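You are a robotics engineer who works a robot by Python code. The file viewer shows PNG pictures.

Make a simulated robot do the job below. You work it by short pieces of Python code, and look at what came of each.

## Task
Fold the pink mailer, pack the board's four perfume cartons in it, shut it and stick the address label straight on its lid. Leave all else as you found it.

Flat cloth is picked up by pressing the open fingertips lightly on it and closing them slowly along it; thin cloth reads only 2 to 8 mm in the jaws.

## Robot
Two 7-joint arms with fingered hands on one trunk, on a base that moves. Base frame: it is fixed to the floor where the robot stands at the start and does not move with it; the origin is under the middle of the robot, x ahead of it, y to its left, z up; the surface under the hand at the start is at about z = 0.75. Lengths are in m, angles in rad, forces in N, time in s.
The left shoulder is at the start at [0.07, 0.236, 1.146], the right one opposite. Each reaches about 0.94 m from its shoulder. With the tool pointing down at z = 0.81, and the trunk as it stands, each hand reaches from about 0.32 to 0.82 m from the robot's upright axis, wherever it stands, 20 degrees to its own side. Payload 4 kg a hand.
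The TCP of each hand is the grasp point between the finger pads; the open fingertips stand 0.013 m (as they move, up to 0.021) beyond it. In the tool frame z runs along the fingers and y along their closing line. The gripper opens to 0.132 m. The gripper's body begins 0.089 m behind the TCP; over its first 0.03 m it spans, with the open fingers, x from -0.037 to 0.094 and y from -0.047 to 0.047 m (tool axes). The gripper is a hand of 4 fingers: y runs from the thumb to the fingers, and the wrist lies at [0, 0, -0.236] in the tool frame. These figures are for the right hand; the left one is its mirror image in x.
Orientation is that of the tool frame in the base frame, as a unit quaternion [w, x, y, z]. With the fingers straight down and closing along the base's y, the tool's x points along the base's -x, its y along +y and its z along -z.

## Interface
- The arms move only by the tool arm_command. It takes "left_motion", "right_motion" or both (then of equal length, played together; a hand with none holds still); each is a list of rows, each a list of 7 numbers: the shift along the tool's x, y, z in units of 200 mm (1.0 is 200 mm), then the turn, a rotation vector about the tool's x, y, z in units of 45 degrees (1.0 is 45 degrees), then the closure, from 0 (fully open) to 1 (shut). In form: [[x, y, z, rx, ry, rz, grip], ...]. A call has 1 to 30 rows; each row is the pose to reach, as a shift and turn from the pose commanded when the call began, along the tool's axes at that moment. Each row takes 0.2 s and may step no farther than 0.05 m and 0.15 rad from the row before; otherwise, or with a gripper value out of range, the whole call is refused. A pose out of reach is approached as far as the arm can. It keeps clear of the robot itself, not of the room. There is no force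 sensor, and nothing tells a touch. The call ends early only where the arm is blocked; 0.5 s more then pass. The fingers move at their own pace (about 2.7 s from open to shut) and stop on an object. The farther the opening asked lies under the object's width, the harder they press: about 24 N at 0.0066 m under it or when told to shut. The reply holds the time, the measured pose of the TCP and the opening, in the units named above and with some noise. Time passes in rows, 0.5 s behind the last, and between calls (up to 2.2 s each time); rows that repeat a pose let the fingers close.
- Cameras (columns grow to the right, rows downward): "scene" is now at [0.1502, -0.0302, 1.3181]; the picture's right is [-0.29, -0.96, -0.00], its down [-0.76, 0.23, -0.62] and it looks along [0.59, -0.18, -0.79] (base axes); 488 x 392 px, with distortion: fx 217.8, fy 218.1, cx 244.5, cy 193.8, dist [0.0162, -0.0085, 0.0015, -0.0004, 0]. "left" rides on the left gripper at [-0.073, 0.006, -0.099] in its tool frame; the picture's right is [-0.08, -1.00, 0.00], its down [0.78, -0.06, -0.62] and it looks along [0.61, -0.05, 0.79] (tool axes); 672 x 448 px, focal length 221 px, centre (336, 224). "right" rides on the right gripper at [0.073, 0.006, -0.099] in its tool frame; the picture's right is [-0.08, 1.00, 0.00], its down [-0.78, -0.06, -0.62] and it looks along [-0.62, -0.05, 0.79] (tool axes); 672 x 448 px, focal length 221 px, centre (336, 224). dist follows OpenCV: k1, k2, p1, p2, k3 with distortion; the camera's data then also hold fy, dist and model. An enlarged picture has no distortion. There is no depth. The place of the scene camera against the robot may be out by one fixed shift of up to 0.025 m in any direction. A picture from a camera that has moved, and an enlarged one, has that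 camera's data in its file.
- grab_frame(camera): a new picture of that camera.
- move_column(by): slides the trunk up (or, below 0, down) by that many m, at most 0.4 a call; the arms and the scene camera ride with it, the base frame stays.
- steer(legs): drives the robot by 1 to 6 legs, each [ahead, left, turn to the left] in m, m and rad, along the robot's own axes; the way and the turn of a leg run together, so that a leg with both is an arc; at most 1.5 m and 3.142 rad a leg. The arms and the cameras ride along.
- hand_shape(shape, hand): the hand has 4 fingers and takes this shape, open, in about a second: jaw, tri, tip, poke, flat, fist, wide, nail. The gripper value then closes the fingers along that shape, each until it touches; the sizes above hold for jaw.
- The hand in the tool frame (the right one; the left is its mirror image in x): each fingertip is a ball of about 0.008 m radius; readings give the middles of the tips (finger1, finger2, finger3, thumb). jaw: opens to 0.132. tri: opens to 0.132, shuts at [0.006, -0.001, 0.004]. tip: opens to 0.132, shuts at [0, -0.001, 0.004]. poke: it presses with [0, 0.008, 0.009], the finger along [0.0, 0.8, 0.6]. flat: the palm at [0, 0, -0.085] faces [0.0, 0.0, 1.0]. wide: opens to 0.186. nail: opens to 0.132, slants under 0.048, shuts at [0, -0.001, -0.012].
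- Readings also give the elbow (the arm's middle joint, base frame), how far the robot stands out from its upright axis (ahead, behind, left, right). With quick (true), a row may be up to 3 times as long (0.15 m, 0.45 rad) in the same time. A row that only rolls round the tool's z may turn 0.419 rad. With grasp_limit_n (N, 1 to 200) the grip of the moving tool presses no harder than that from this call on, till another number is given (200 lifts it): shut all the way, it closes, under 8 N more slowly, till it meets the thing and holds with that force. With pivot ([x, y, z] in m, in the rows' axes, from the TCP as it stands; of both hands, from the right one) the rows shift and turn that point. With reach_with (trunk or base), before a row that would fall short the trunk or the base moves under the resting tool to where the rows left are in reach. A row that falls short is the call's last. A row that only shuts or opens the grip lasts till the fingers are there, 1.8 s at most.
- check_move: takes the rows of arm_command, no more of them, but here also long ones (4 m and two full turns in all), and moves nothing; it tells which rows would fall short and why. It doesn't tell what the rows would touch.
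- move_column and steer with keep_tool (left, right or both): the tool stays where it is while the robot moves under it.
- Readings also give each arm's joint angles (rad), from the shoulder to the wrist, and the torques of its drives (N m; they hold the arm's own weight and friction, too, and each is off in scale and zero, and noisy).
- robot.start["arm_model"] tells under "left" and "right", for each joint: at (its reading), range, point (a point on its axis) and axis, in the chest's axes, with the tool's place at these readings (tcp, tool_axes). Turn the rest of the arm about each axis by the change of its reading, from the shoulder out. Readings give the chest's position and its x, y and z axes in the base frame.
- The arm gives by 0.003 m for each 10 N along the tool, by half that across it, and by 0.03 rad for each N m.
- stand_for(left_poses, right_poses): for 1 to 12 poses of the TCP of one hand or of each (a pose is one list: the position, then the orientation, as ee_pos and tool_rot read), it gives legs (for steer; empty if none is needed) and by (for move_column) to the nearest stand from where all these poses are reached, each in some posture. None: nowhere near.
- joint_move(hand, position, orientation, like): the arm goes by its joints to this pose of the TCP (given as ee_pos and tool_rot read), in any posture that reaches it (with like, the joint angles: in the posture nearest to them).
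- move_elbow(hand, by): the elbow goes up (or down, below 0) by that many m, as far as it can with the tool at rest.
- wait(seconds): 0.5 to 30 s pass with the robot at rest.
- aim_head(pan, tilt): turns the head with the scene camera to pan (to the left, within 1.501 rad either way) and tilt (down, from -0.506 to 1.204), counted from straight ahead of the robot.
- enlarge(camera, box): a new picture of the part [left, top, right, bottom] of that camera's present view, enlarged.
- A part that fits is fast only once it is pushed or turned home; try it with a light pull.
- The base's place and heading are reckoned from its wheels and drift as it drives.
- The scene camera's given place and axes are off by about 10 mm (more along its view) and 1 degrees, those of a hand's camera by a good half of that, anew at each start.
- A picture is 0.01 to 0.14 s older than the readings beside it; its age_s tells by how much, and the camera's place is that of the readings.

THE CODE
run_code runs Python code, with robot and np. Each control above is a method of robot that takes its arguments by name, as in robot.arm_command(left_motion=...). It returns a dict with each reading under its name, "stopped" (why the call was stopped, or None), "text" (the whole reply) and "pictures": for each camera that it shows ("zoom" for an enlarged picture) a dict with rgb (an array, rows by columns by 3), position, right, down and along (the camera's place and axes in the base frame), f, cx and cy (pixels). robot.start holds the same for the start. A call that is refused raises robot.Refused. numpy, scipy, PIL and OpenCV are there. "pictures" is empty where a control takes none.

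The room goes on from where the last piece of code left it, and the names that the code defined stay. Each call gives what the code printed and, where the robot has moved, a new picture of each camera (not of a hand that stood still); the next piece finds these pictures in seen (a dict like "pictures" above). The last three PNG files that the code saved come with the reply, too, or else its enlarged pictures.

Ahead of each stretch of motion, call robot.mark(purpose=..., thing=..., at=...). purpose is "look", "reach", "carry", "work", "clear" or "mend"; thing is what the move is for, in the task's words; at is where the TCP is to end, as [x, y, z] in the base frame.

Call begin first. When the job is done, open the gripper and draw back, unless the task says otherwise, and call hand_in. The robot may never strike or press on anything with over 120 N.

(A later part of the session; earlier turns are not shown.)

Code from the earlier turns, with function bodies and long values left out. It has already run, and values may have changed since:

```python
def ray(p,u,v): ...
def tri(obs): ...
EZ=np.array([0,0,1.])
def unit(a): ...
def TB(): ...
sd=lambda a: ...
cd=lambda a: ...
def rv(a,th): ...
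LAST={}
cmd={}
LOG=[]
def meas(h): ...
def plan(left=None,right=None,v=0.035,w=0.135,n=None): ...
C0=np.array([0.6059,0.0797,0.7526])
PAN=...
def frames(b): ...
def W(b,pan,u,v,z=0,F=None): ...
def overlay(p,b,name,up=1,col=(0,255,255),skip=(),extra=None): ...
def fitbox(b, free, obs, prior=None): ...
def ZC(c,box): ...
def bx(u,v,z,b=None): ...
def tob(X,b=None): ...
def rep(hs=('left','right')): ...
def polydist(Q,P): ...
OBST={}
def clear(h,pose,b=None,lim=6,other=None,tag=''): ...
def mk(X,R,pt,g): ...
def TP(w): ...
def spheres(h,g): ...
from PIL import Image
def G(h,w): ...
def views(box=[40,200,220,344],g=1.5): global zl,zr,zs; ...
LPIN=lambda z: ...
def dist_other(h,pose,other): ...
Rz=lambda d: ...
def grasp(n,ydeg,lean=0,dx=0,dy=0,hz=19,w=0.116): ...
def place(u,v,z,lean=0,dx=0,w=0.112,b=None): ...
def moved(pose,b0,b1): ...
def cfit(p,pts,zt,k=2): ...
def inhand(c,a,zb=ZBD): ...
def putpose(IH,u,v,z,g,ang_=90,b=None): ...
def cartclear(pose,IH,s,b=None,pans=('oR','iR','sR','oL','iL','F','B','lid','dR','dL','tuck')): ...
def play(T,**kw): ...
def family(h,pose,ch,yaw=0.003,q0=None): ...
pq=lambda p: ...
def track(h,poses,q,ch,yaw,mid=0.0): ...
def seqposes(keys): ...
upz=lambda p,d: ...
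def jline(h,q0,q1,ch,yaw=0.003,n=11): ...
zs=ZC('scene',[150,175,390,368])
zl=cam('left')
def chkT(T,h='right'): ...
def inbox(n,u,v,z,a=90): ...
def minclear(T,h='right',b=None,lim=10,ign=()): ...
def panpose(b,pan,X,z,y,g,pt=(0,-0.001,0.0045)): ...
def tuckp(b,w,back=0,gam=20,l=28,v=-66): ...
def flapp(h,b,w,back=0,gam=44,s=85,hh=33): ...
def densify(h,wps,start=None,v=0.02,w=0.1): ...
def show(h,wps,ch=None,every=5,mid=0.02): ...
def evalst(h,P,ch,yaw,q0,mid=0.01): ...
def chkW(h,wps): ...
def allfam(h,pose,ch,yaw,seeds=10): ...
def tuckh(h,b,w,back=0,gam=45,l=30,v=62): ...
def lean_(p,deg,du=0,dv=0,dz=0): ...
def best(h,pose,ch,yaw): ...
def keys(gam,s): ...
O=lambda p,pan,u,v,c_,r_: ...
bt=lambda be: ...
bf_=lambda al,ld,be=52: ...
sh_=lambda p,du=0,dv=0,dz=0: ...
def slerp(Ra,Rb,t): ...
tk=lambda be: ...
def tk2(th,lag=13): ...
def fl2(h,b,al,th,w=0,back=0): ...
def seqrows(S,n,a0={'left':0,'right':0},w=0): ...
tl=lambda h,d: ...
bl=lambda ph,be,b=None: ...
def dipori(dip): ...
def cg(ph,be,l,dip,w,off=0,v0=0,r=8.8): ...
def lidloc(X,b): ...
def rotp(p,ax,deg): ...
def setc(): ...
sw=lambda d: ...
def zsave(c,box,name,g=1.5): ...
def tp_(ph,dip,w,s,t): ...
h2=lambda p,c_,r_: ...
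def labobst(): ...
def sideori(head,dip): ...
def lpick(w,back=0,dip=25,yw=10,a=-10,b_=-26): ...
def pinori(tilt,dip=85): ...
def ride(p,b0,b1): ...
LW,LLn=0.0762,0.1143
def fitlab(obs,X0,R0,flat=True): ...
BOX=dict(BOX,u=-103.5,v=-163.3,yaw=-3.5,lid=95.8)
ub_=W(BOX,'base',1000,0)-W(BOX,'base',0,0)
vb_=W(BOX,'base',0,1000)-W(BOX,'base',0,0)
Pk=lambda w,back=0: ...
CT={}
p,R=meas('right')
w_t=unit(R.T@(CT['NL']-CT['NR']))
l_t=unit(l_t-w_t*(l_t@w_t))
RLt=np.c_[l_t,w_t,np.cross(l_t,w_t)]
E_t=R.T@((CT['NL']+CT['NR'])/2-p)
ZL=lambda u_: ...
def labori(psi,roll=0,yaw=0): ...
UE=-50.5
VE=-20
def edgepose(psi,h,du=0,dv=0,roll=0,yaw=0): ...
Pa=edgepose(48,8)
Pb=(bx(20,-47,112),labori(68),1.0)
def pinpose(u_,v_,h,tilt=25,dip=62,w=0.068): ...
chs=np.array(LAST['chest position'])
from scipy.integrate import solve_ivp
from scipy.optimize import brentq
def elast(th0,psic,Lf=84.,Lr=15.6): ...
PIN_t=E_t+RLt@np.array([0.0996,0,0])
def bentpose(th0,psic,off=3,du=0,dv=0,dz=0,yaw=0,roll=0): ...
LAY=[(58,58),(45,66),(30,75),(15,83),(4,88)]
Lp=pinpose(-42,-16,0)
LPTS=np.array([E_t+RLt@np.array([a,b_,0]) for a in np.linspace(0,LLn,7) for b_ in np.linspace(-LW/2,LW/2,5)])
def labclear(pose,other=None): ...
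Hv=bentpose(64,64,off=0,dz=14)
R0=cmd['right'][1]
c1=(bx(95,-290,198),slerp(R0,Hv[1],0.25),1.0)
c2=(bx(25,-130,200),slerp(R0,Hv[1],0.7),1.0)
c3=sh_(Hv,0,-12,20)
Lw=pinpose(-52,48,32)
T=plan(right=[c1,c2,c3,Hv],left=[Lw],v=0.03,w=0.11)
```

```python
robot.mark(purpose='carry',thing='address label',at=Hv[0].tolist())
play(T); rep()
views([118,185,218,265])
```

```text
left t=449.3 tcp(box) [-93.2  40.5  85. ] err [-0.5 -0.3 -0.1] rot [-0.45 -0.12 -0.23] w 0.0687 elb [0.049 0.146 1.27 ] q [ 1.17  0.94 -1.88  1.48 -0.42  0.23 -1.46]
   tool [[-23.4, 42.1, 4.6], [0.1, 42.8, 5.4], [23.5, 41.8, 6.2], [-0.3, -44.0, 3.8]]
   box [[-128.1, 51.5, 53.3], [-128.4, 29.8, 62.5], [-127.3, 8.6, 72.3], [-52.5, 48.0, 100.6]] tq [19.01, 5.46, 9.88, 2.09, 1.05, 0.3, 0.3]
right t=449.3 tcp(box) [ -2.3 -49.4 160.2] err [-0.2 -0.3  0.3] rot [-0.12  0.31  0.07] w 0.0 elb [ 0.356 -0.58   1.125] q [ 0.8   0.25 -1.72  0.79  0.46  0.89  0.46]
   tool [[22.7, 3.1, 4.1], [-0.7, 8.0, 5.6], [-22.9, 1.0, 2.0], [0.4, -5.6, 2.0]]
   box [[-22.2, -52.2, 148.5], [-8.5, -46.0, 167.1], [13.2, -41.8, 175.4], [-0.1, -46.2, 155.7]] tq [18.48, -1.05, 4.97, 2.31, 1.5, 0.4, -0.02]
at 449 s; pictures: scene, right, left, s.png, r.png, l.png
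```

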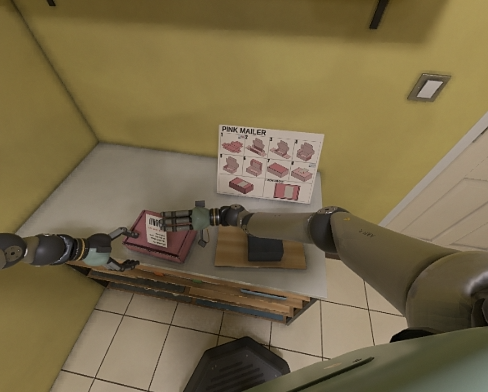

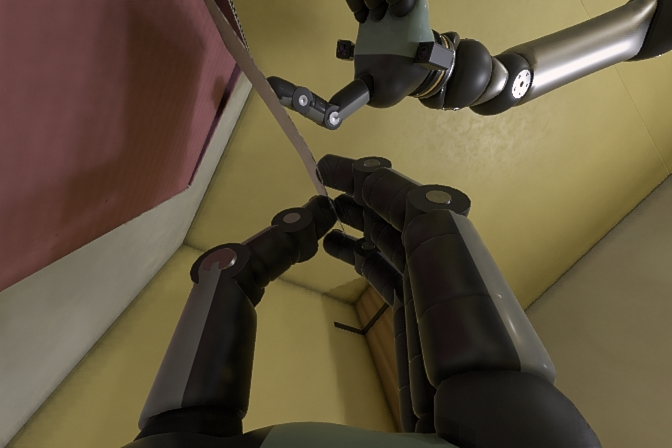

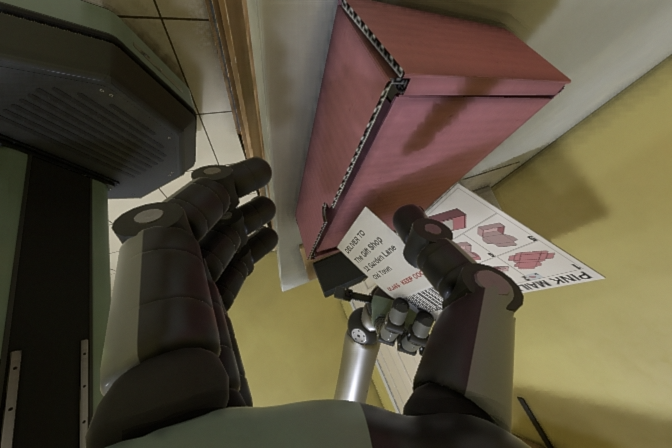

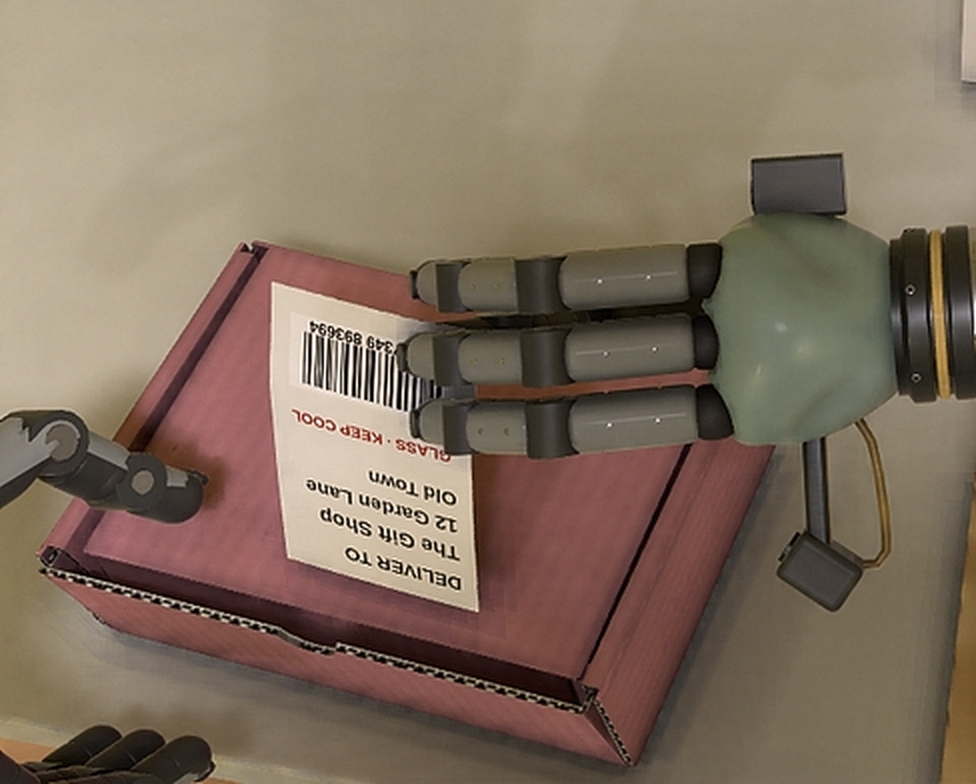

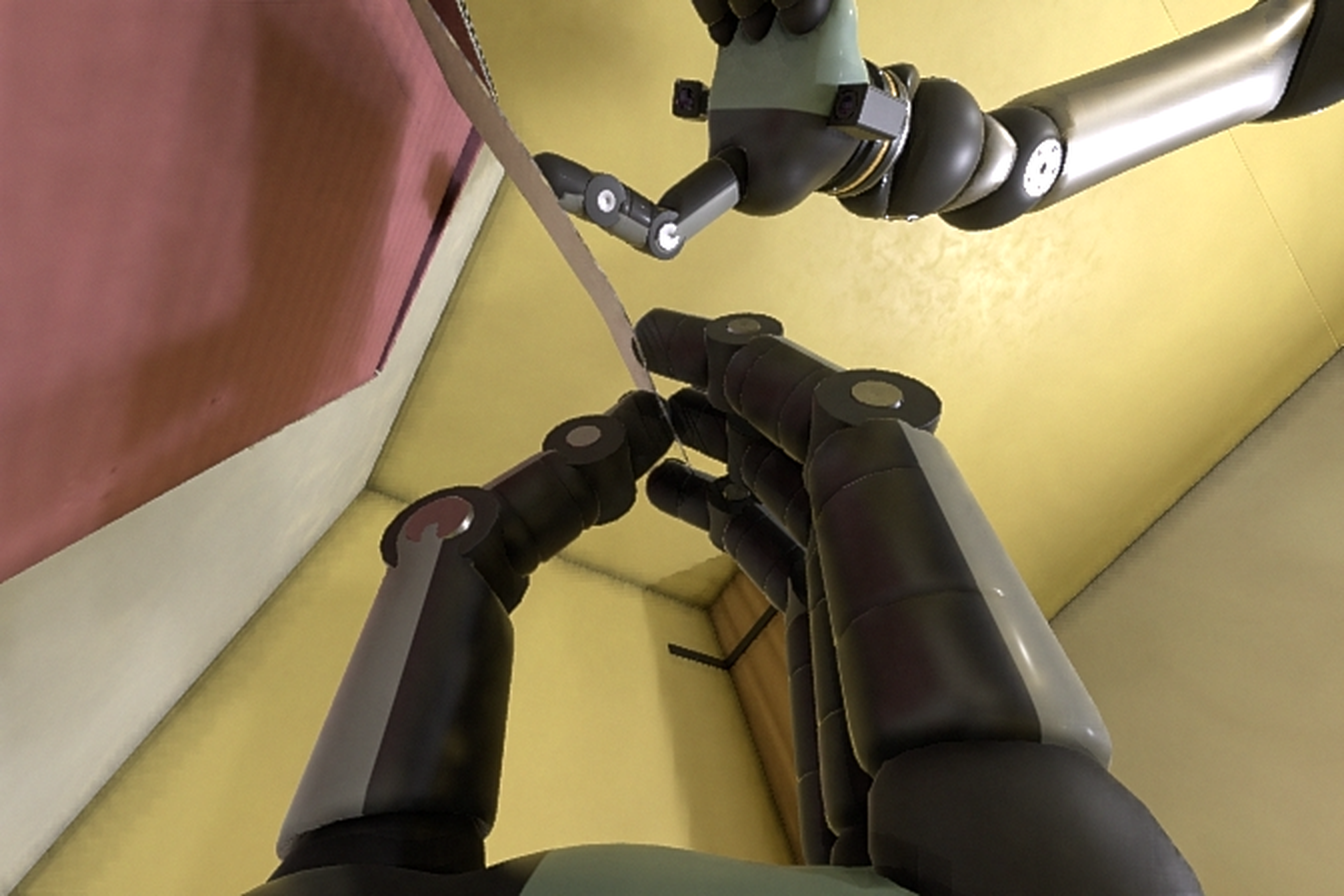

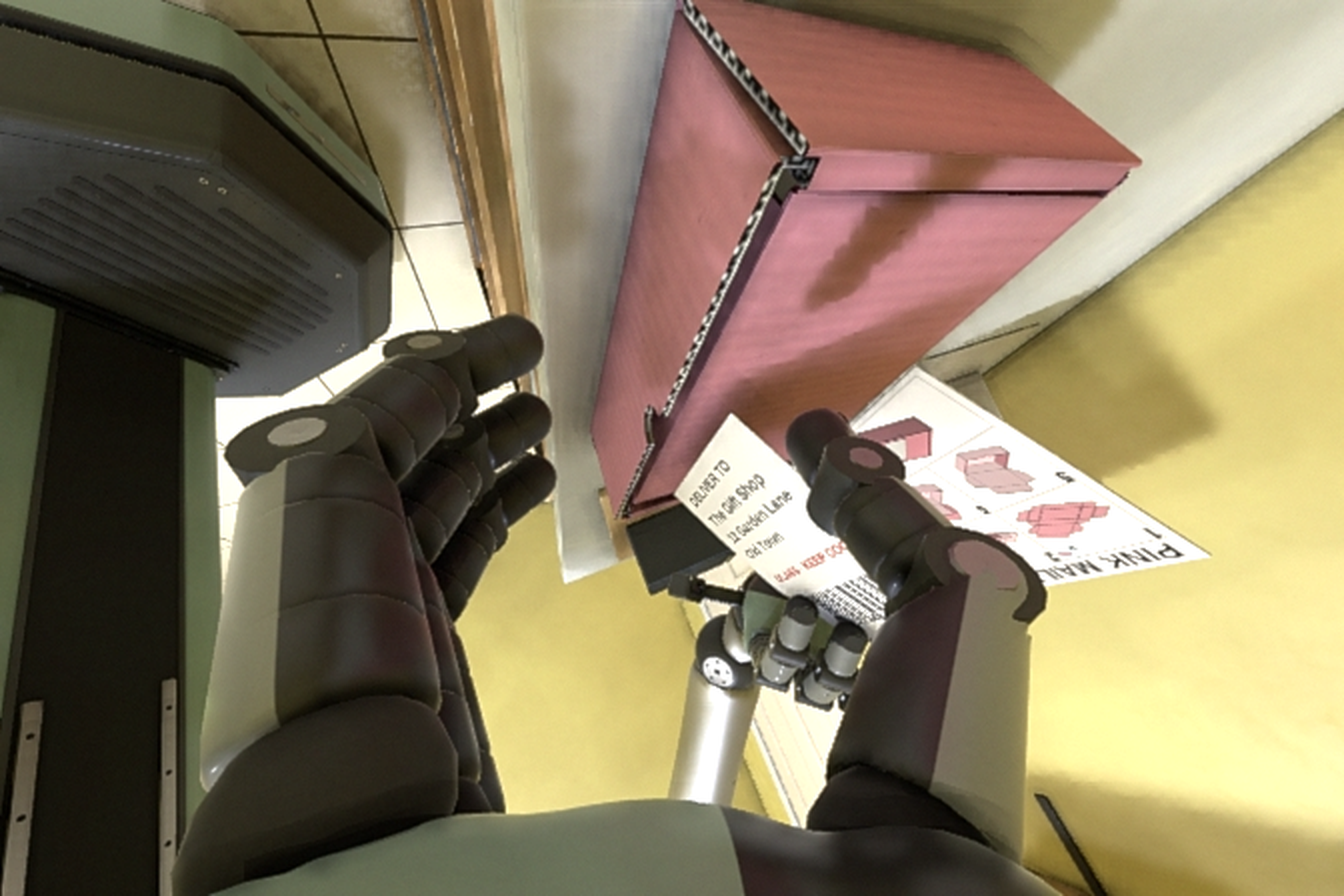

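```python
def rayb(p,c_,r_,b):
    o,d=ray(p,(c_+.5)/2,(r_+.5)/2); a=tob(o,b); return a,unit(tob(o+d*0.01,b)-a)
def trib(rs):
    A=np.zeros((3,3)); bb=np.zeros(3)
    for o,d in rs: M=np.eye(3)-np.outer(d,d); A+=M; bb+=M@o
    X=np.linalg.solve(A,bb); return np.round(X,1),[round(float(np.linalg.norm(np.cross(X-o,d))),1) for o,d in rs]
oS=[O(zs,'lid',266,97.5,85,553),O(zs,'lid',266,-97.5,581,681),O(zs,'B',131.5,105.3,253,241),O(zs,'F',-132,105.3,42,570),O(zs,'F',-132,-105.3,582,710),O(zs,'base',-69,-108,634,764)]
oLl=[O(zl,'F',-132,105.3,785,163),O(zl,'F',-132,-105.3,624,515),O(zl,'B',131.5,105.3,1129,172),O(zl,'lid',131.5,97.5,1103,196),O(zl,'lid',266,97.5,792,195),O(zl,'base',-69,-108,593,437),O(zl,'F',-132,11,663,417)]
bS=fitbox(BOX,['u','v','yaw','z'],oS,prior={'z':0.5}); bL=fitbox(BOX,['u','v','yaw','z'],oLl,prior={'z':0.3})
for nme,a_,b_ in (('NL',(287,559),(731,413)),('NR',(479,612),(675,493))):
    print(nme,trib([rayb(zs,*a_,bS),rayb(zl,*b_,bL)]),'raw',np.round(tob(tri([h2(zs,*a_),h2(zl,*b_)])[0]),1))
p,R=meas('right'); print('model',[np.round(tob(p+R@(E_t+RLt@[0,s*LW/2,0])),1) for s in (1,-1)])
overlay(zs,bS,'s.png',2); overlay(zl,bL,'l.png',2);
```

```text
{'u': -103.0, 'v': -161.5, 'yaw': -3.4, 'z': 1.1} res [0.8 0.9 2.1 0.7 0.8 1.6]
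{'u': -103.2, 'v': -164.4, 'yaw': -3.0, 'z': -0.2} res [4.  2.8 0.3 1.7 3.4 1.8 2.2]
NL (array([-50.3,  18.1,  69.7]), [0.6, 0.6]) raw [-51.   18.8  71. ]
NR (array([-52.4, -58. ,  70.9]), [0.8, 0.8]) raw [-52.5 -56.8  71.8]
model [array([-51.3,  17.5,  73.1]), array([-51.2, -58.7,  73.3])]
at 449 s; pictures: s.png, l.png
```

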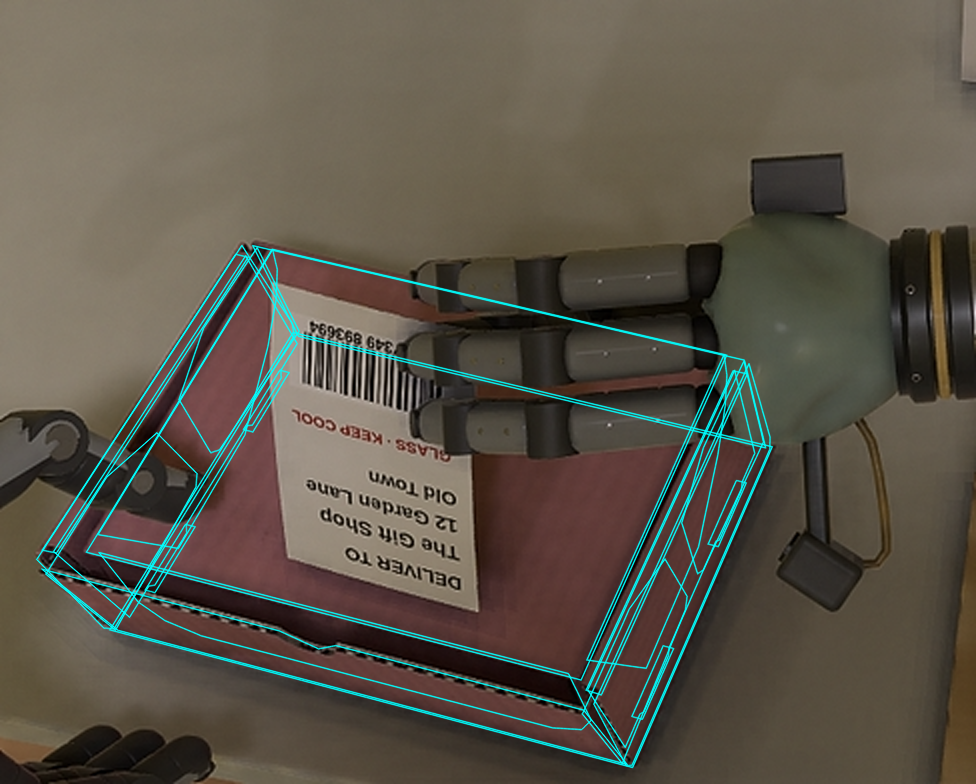

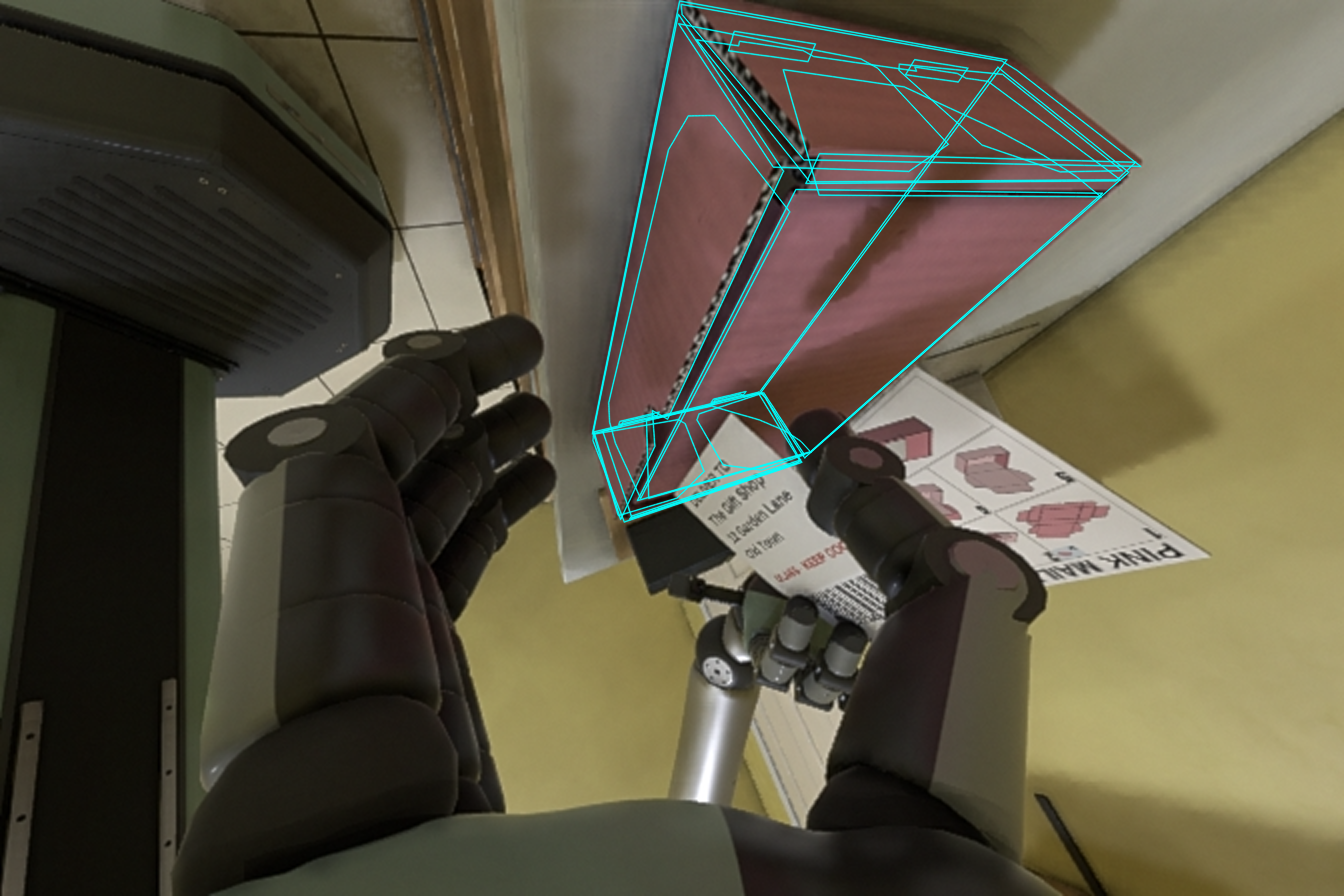

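```python
YW,RO=1.3,-0.7
def lay(th0,ps,off,dz):
    q=bentpose(th0,ps,off=off,dz=dz,yaw=YW,roll=RO)
    a,h=elast(th0,ps); d=-(ub_*a+EZ*h)/1000; Rc=Rz(YW)@rv(ub_,np.radians(-RO)); return (q[0]-(Rc@d-d),q[1],1.0)
q=lay(64,64,0,2.5); print([np.round(tob(q[0]+q[1]@(E_t+RLt@[0,s*LW/2,0])),1) for s in (1,-1)])
wp=[lay(64,64,0,2.5)+(0.005,),lay(50,71,1,1.5),lay(32,79,2,1),lay(14,86,3,1)]
T=plan(right=wp,v=0.008,w=0.07)
print(len(T['right']),minclear(T['right'],'right',BOX,14))
if chkT(T['right']):
    robot.mark(purpose='carry',thing='address label',at=wp[-1][0].tolist())
    play(T); rep()
views([118,185,218,265])
```

```text
[array([-51.4,  18.1,  61.6]), array([-49.6, -58.1,  60.7])]
10 99
every row is in reach
left t=451.9 tcp(box) [-93.2  40.5  85. ] err [-0.5 -0.3 -0.1] rot [-0.45 -0.12 -0.23] w 0.0687 elb [0.049 0.146 1.27 ] q [ 1.17  0.94 -1.88  1.49 -0.42  0.23 -1.46]
   tool [[-23.4, 42.1, 4.6], [0.1, 42.8, 5.4], [23.5, 41.8, 6.2], [-0.3, -44.0, 3.8]]
   box [[-128.1, 51.5, 53.3], [-128.4, 29.8, 62.5], [-127.3, 8.6, 72.3], [-52.5, 48.0, 100.6]] tq [19.64, 5.61, 9.82, 1.99, 0.97, 0.4, 0.24]
right t=451.9 tcp(box) [ 16.9 -49.2 124.3] err [-0.1 -0.9  0.4] rot [0.14 0.14 0.26] w 0.0 elb [ 0.358 -0.553  1.132] q [ 0.85  0.17 -1.88  0.62  0.52  0.88  0.18]
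   tool [[22.7, 3.1, 4.1], [-0.7, 8.0, 5.6], [-22.9, 1.0, 2.0], [0.4, -5.6, 2.0]]
   box [[4.0, -52.1, 105.2], [8.4, -46.2, 128.0], [24.3, -41.8, 144.8], [20.8, -45.9, 121.2]] tq [19.23, -0.61, 4.15, 1.07, 1.6, 0.21, 0.03]
at 452 s; pictures: scene, right, s.png, r.png, l.png
```

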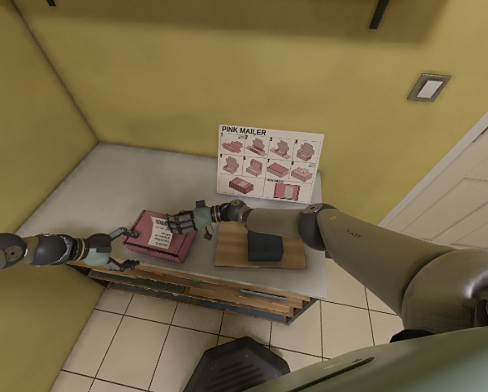

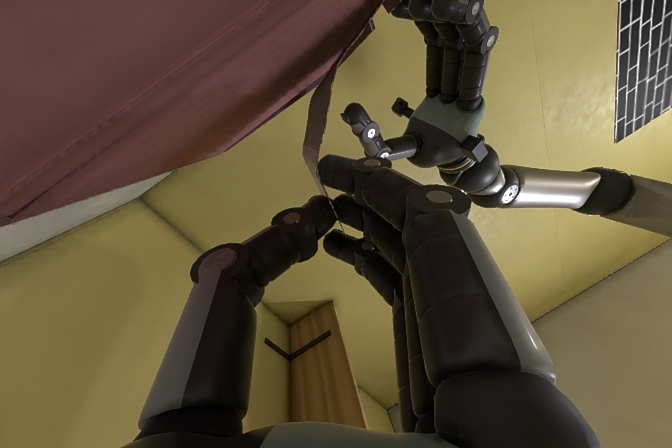

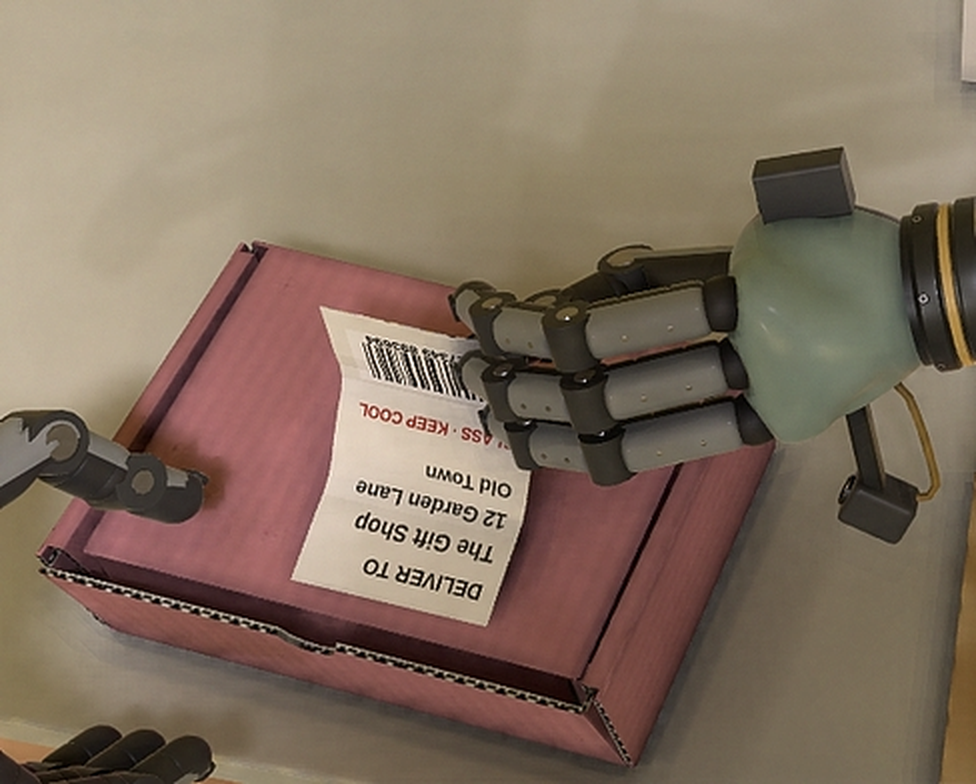

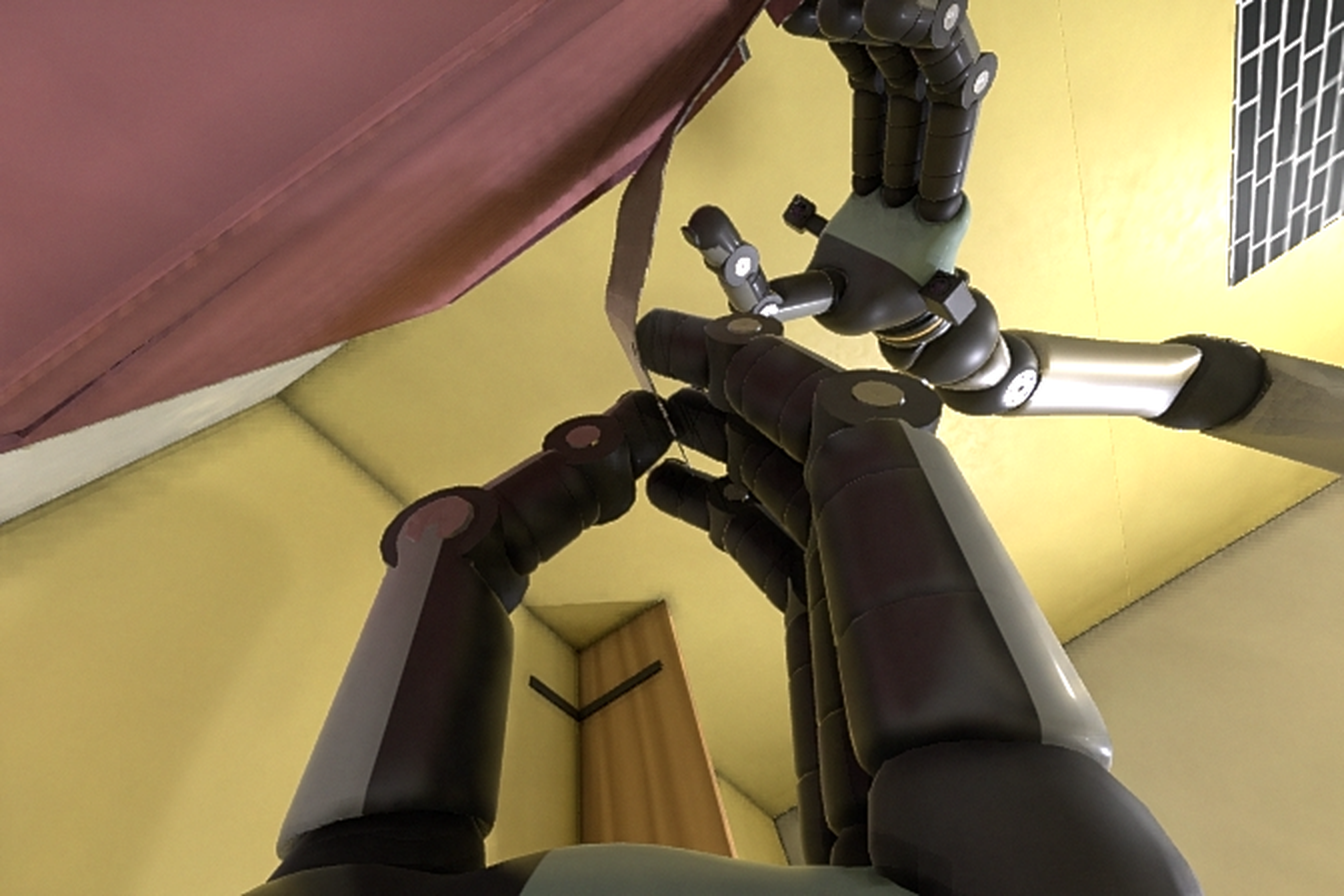

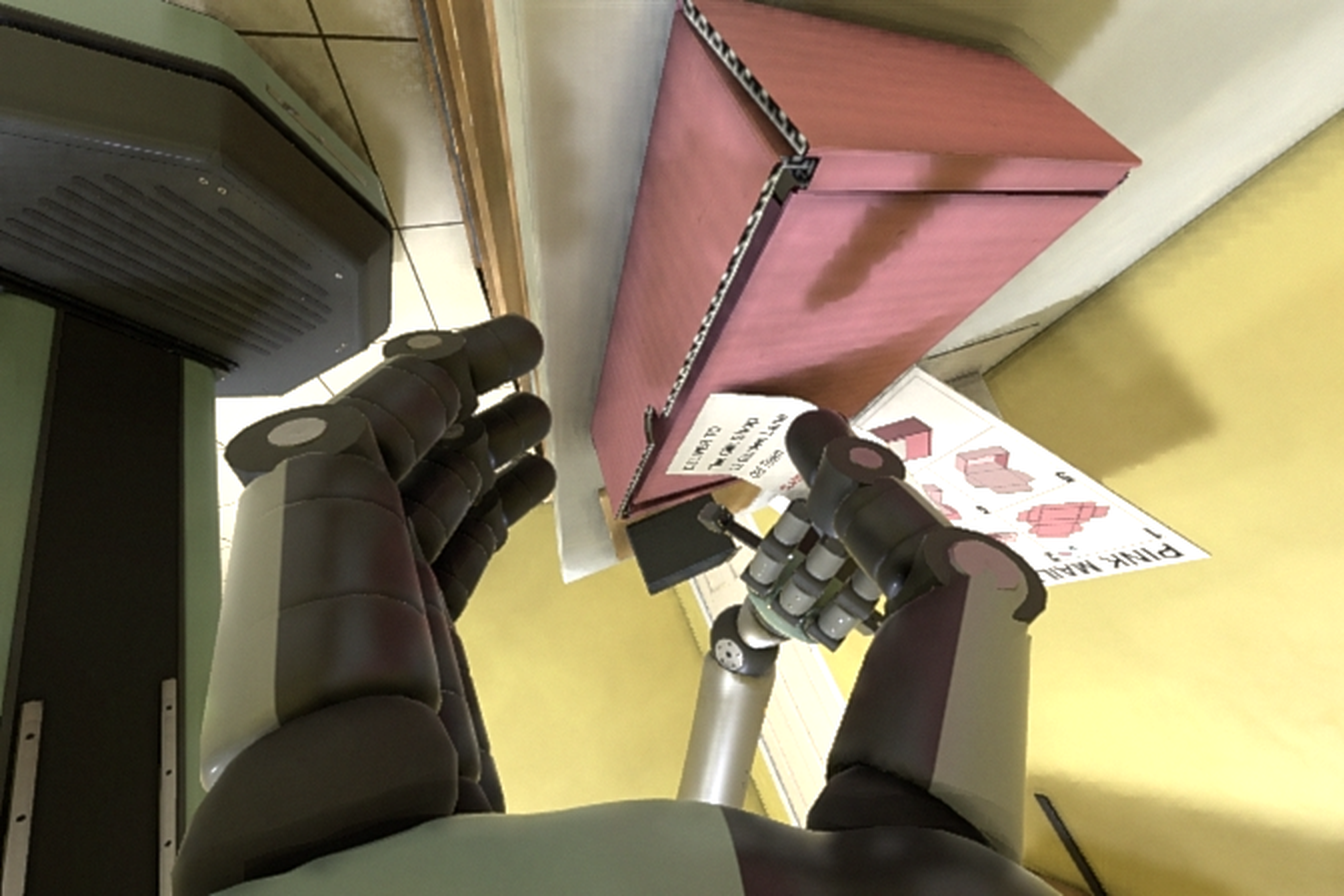

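```python
views([118,185,218,265])
rep()
print(bS,bL,BOX)
```

```text
left t=451.9 tcp(box) [-93.2  40.5  85. ] err [-0.5 -0.3 -0.1] rot [-0.45 -0.12 -0.23] w 0.0687 elb [0.049 0.146 1.27 ] q [ 1.17  0.94 -1.88  1.49 -0.42  0.23 -1.46]
   tool [[-23.4, 42.1, 4.6], [0.1, 42.8, 5.4], [23.5, 41.8, 6.2], [-0.3, -44.0, 3.8]]
   box [[-128.1, 51.5, 53.3], [-128.4, 29.8, 62.5], [-127.3, 8.6, 72.3], [-52.5, 48.0, 100.6]] tq [19.64, 5.61, 9.82, 1.99, 0.97, 0.4, 0.24]
right t=451.9 tcp(box) [ 16.9 -49.2 124.3] err [-0.1 -0.9  0.4] rot [0.14 0.14 0.26] w 0.0 elb [ 0.358 -0.553  1.132] q [ 0.85  0.17 -1.88  0.62  0.52  0.88  0.18]
   tool [[22.7, 3.1, 4.1], [-0.7, 8.0, 5.6], [-22.9, 1.0, 2.0], [0.4, -5.6, 2.0]]
   box [[4.0, -52.1, 105.2], [8.4, -46.2, 128.0], [24.3, -41.8, 144.8], [20.8, -45.9, 121.2]] tq [19.23, -0.61, 4.15, 1.07, 1.6, 0.21, 0.03]
{'u': -103.0, 'v': -161.5, 'yaw': -3.4, 'pitch': 0, 'z': 1.1, 'B': 86.1, 'lid': 95.8, 'dR': 88, 'tuck': 86, 'dL': 88, 'F': 85.7, 'eFL': 90, 'eBL': 90, 'oL': 89, 'sL': 88, 'iL': 91, 'eFR': 90, 'eBR': 90, 'oR': 89, 'sR': 90, 'iR': 90} {'u': -103.2, 'v': -164.4, 'yaw': -3.0, 'pitch': 0, 'z': -0.2, 'B': 86.1, 'lid': 95.8, 'dR': 88, 'tuck': 86, 'dL': 88, 'F': 85.7, 'eFL': 90, 'eBL': 90, 'oL': 89, 'sL': 88, 'iL': 91, 'eFR': 90, 'eBR': 90, 'oR': 89, 'sR': 90, 'iR': 90} {'u': -103.5, 'v': -163.3, 'yaw': -3.5, 'pitch': 0, 'z': 0, 'B': 86.1, 'lid': 95.8, 'dR': 88, 'tuck': 86, 'dL': 88, 'F': 85.7, 'eFL': 90, 'eBL': 90, 'oL': 89, 'sL': 88, 'iL': 91, 'eFR': 90, 'eBR': 90, 'oR': 89, 'sR': 90, 'iR': 90}
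at 452 s; pictures: s.png, r.png, l.png
```

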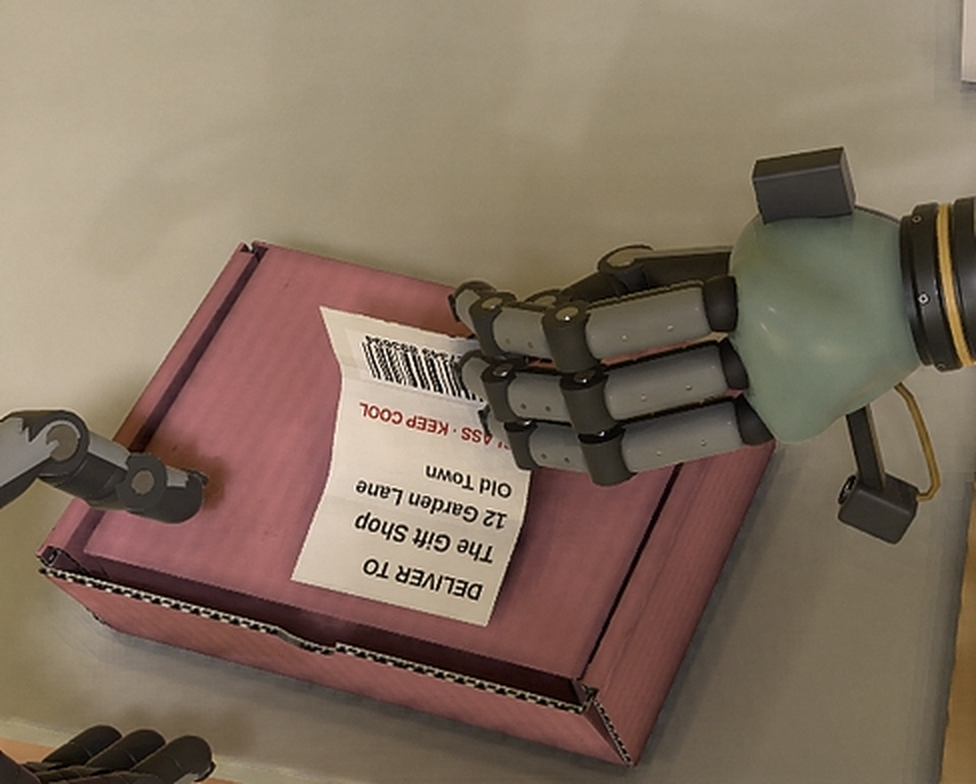

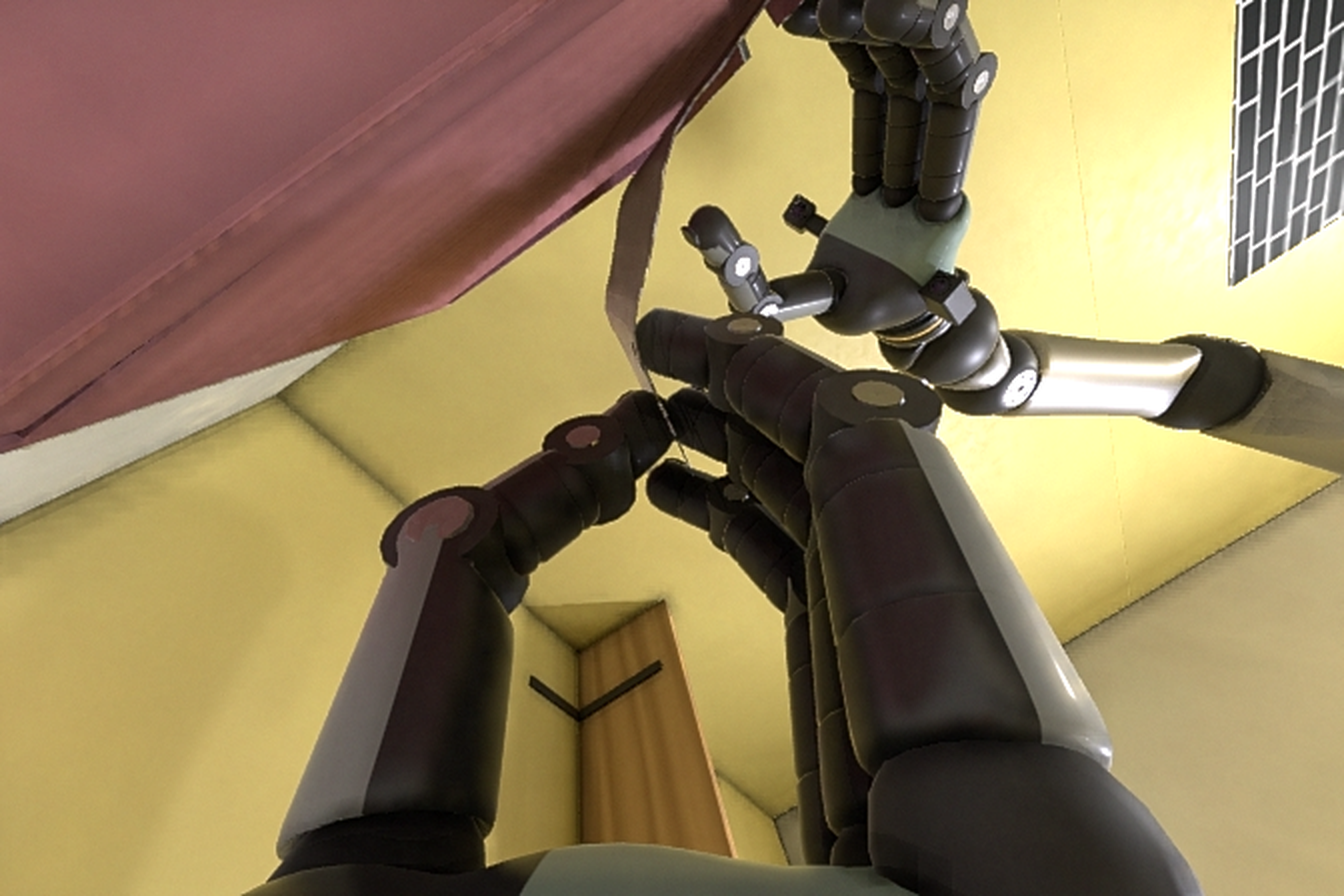

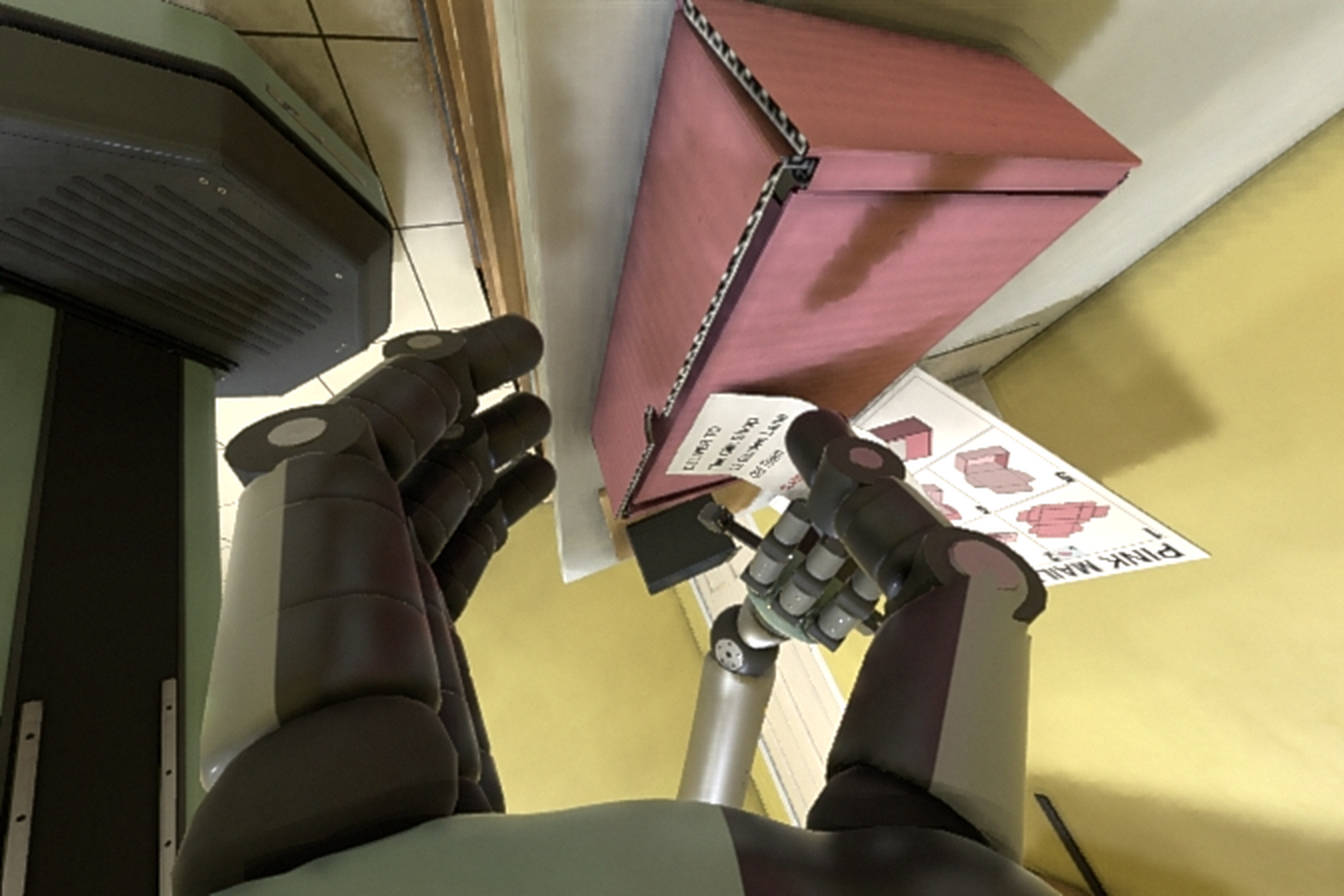

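```python
import inspect
for nm,(s,l) in {'NL':((291,581),(712,394)),'NR':((488,625),(666,473))}.items():
    print(nm,trib([rayb(zs,*s,bS),rayb(zl,*l,bL)]))
```

```text
NL (array([-54.1,  18. ,  59.9]), [0.4, 0.4])
NR (array([-52.3, -57.9,  59. ]), [1.0, 1.0])
at 452 s; pictures: none, as the robot has not moved
```

```python
def onlid(p,c_,r_,b,dz=0):
    o,d=rayb(p,c_,r_,b); u_=0
    for i in range(4):
        t=(ZL(u_)+dz-o[2])/d[2]; X=o+t*d; u_=X[0]
    return np.round(X,1)
pts={'NL':(291,581),'NR':(488,625),'lidFL':(85,553),'lidFR':(583,679)}
R_={k:onlid(zs,*v_,bS) for k,v_ in pts.items()}; print(R_)
for a,b in(('NL','NR'),('lidFL','lidFR')):
    d=R_[b]-R_[a]; print(a,np.degrees(np.arctan2(d[0],-d[1])),np.linalg.norm(d))
z2=ZC('scene',[125,235,195,262]); print(z2['rgb'].shape)
Image.fromarray(np.clip(z2['rgb']*1.5,0,255).astype(np.uint8)).resize((z2['rgb'].shape[1]*3,z2['rgb'].shape[0]*3),Image.LANCZOS).save('a.png')
```

```text
{'NL': array([-53.3,  19. ,  58.6]), 'NR': array([-51.1, -57.4,  58.7]), 'lidFL': array([-62. ,  96.9,  58.3]), 'lidFR': array([-61.1, -98.6,  58.3])}
NL 1.6494226686744293 76.43173424697363
lidFL 0.2637638735875203 195.50207160027742
(392, 488, 3)
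at 452 s; pictures: a.png
```

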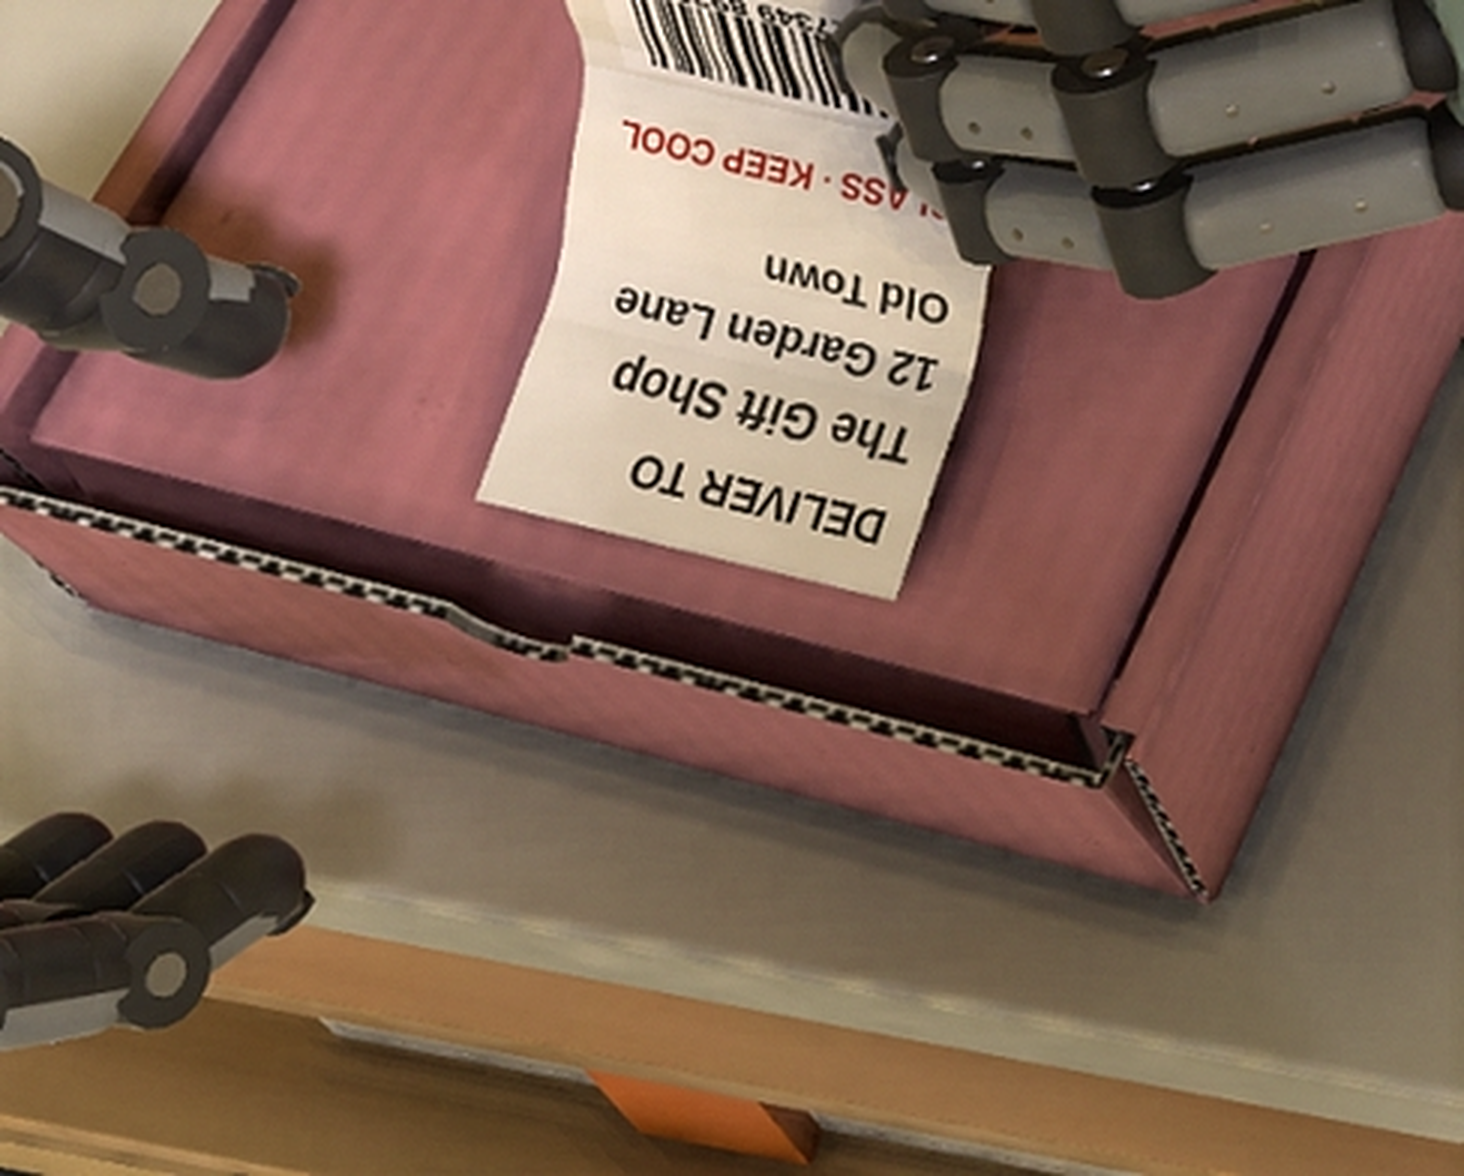

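```python
def onlid3(c_,r_,dz=0): return onlid(z2,(c_+.5)*2/3-.5,(r_+.5)*2/3-.5,bS,dz)
print([onlid3(*p) for p in[(477,500),(896,598),(30,440),(1090,713)]])
for dz in(0,3,6,9): print(dz,onlid3(545,322,dz),onlid3(968,400,dz))
print(YW,RO,UE,VE)
a=lay(14,86,3,1); b=lay(4,90,3,1); print(tob(a[0],BOX),tob(b[0],BOX))
T=plan(left=[pinpose(-44,0,16),pinpose(-42,-16,5)],v=0.03)
minclear(T['left'],'left'); print([np.round(dist_other('left',p),0) if False else 0 for p in T['left']]); chkT(T['left'],'left')
```

```text
[array([-52.7,  19.2,  58.6]), array([-51.2, -56.9,  58.7]), array([-61.6,  97.9,  58.3]), array([-61.5, -96.4,  58.3])]
0 [-20.2  24.1  59.7] [-15.6 -53.   59.8]
3 [-21.4  22.4  62.6] [-16.7 -54.3  62.8]
6 [-22.5  20.7  65.6] [-17.9 -55.7  65.8]
9 [-23.7  19.   68.6] [-19.1 -57.   68.7]
1.3 -0.7 -50.5 -20
[ 17.020772   -48.36090592 123.9363502 ] [ 18.17302726 -48.25097102 117.08043208]
 [-83, -23, 58] thT-lid:6
[0, 0, 0, 0]
every row is in reach
at 452 s; pictures: scene
```

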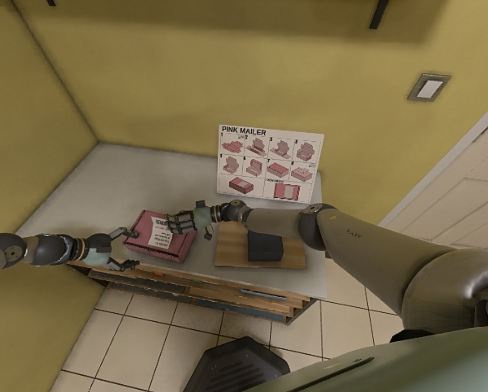

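```python
YW=0.1
pr=lay(6,89,3,1); print(tob(pr[0],BOX), tob(cmd['right'][0],BOX))
T=plan(left=[pinpose(-44,5,22),pinpose(-41,-17,7)],right=[pr],v=0.025)
print(len(T['left']))
minclear(T['left'],'left',lim=15); minclear(T['right'],'right',lim=25)
print([dist_other('left',a,b) for a,b in zip(T['left'],T['right'])])
```

```text
[ 17.55954628 -49.69928142 118.41577316] [ 17.020772   -48.36090592 123.9363502 ]
4
 [-82, -24, 60] thT-lid:8
 [17, -49, 119] wrist-disp:24
 [18, -50, 118] wrist-disp:24
[(np.float64(84.77790222572015), 'thT', 'f1T'), (np.float64(64.01773611996909), 'thT', 'f1T'), (np.float64(48.2862254648237), 'thT', 'f1T'), (np.float64(42.676137843313555), 'thd', 'f1T')]
at 452 s; pictures: none, as the robot has not moved
```

```python
robot.mark(purpose='work',thing='address label',at=[float(x) for x in T['left'][-1][0]])
r=play(T); rep(); Lref=LOG[-1]
views([118,185,218,265])
```

```text
left t=453.2 tcp(box) [-81.5 -24.6  61.6] err [ 0.2 -0.4  1.1] rot [-0.42 -0.12 -0.31] w 0.0687 elb [0.063 0.132 1.243] q [ 1.1   0.86 -1.87  1.55 -0.37  0.09 -1.42]
   tool [[-23.4, 42.1, 4.6], [0.1, 42.8, 5.4], [23.5, 41.8, 6.2], [-0.3, -44.0, 3.8]]
   box [[-116.3, -13.5, 29.9], [-116.7, -35.2, 39.1], [-115.6, -56.4, 48.9], [-40.8, -17.1, 77.2]] tq [19.29, 5.63, 9.28, 2.85, 1.0, 0.53, 0.25]
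right t=453.2 tcp(box) [ 17.6 -49.7 119.7] err [ 0.1 -0.   1.3] rot [ 0.07 -0.2   0.07] w 0.0 elb [ 0.364 -0.561  1.132] q [ 0.86  0.19 -1.92  0.66  0.55  0.8   0.14]
   tool [[23.2, 4.1, 4.7], [-0.7, 8.0, 5.6], [-22.9, 1.0, 2.0], [0.4, -5.6, 2.0]]
   box [[4.5, -52.1, 99.7], [9.0, -46.4, 122.9], [23.9, -42.5, 140.6], [21.7, -46.5, 116.8]] tq [18.5, -1.18, 4.65, 0.6, 1.64, 0.33, -0.05]
at 453 s; pictures: scene, right, left, s.png, r.png, l.png
```

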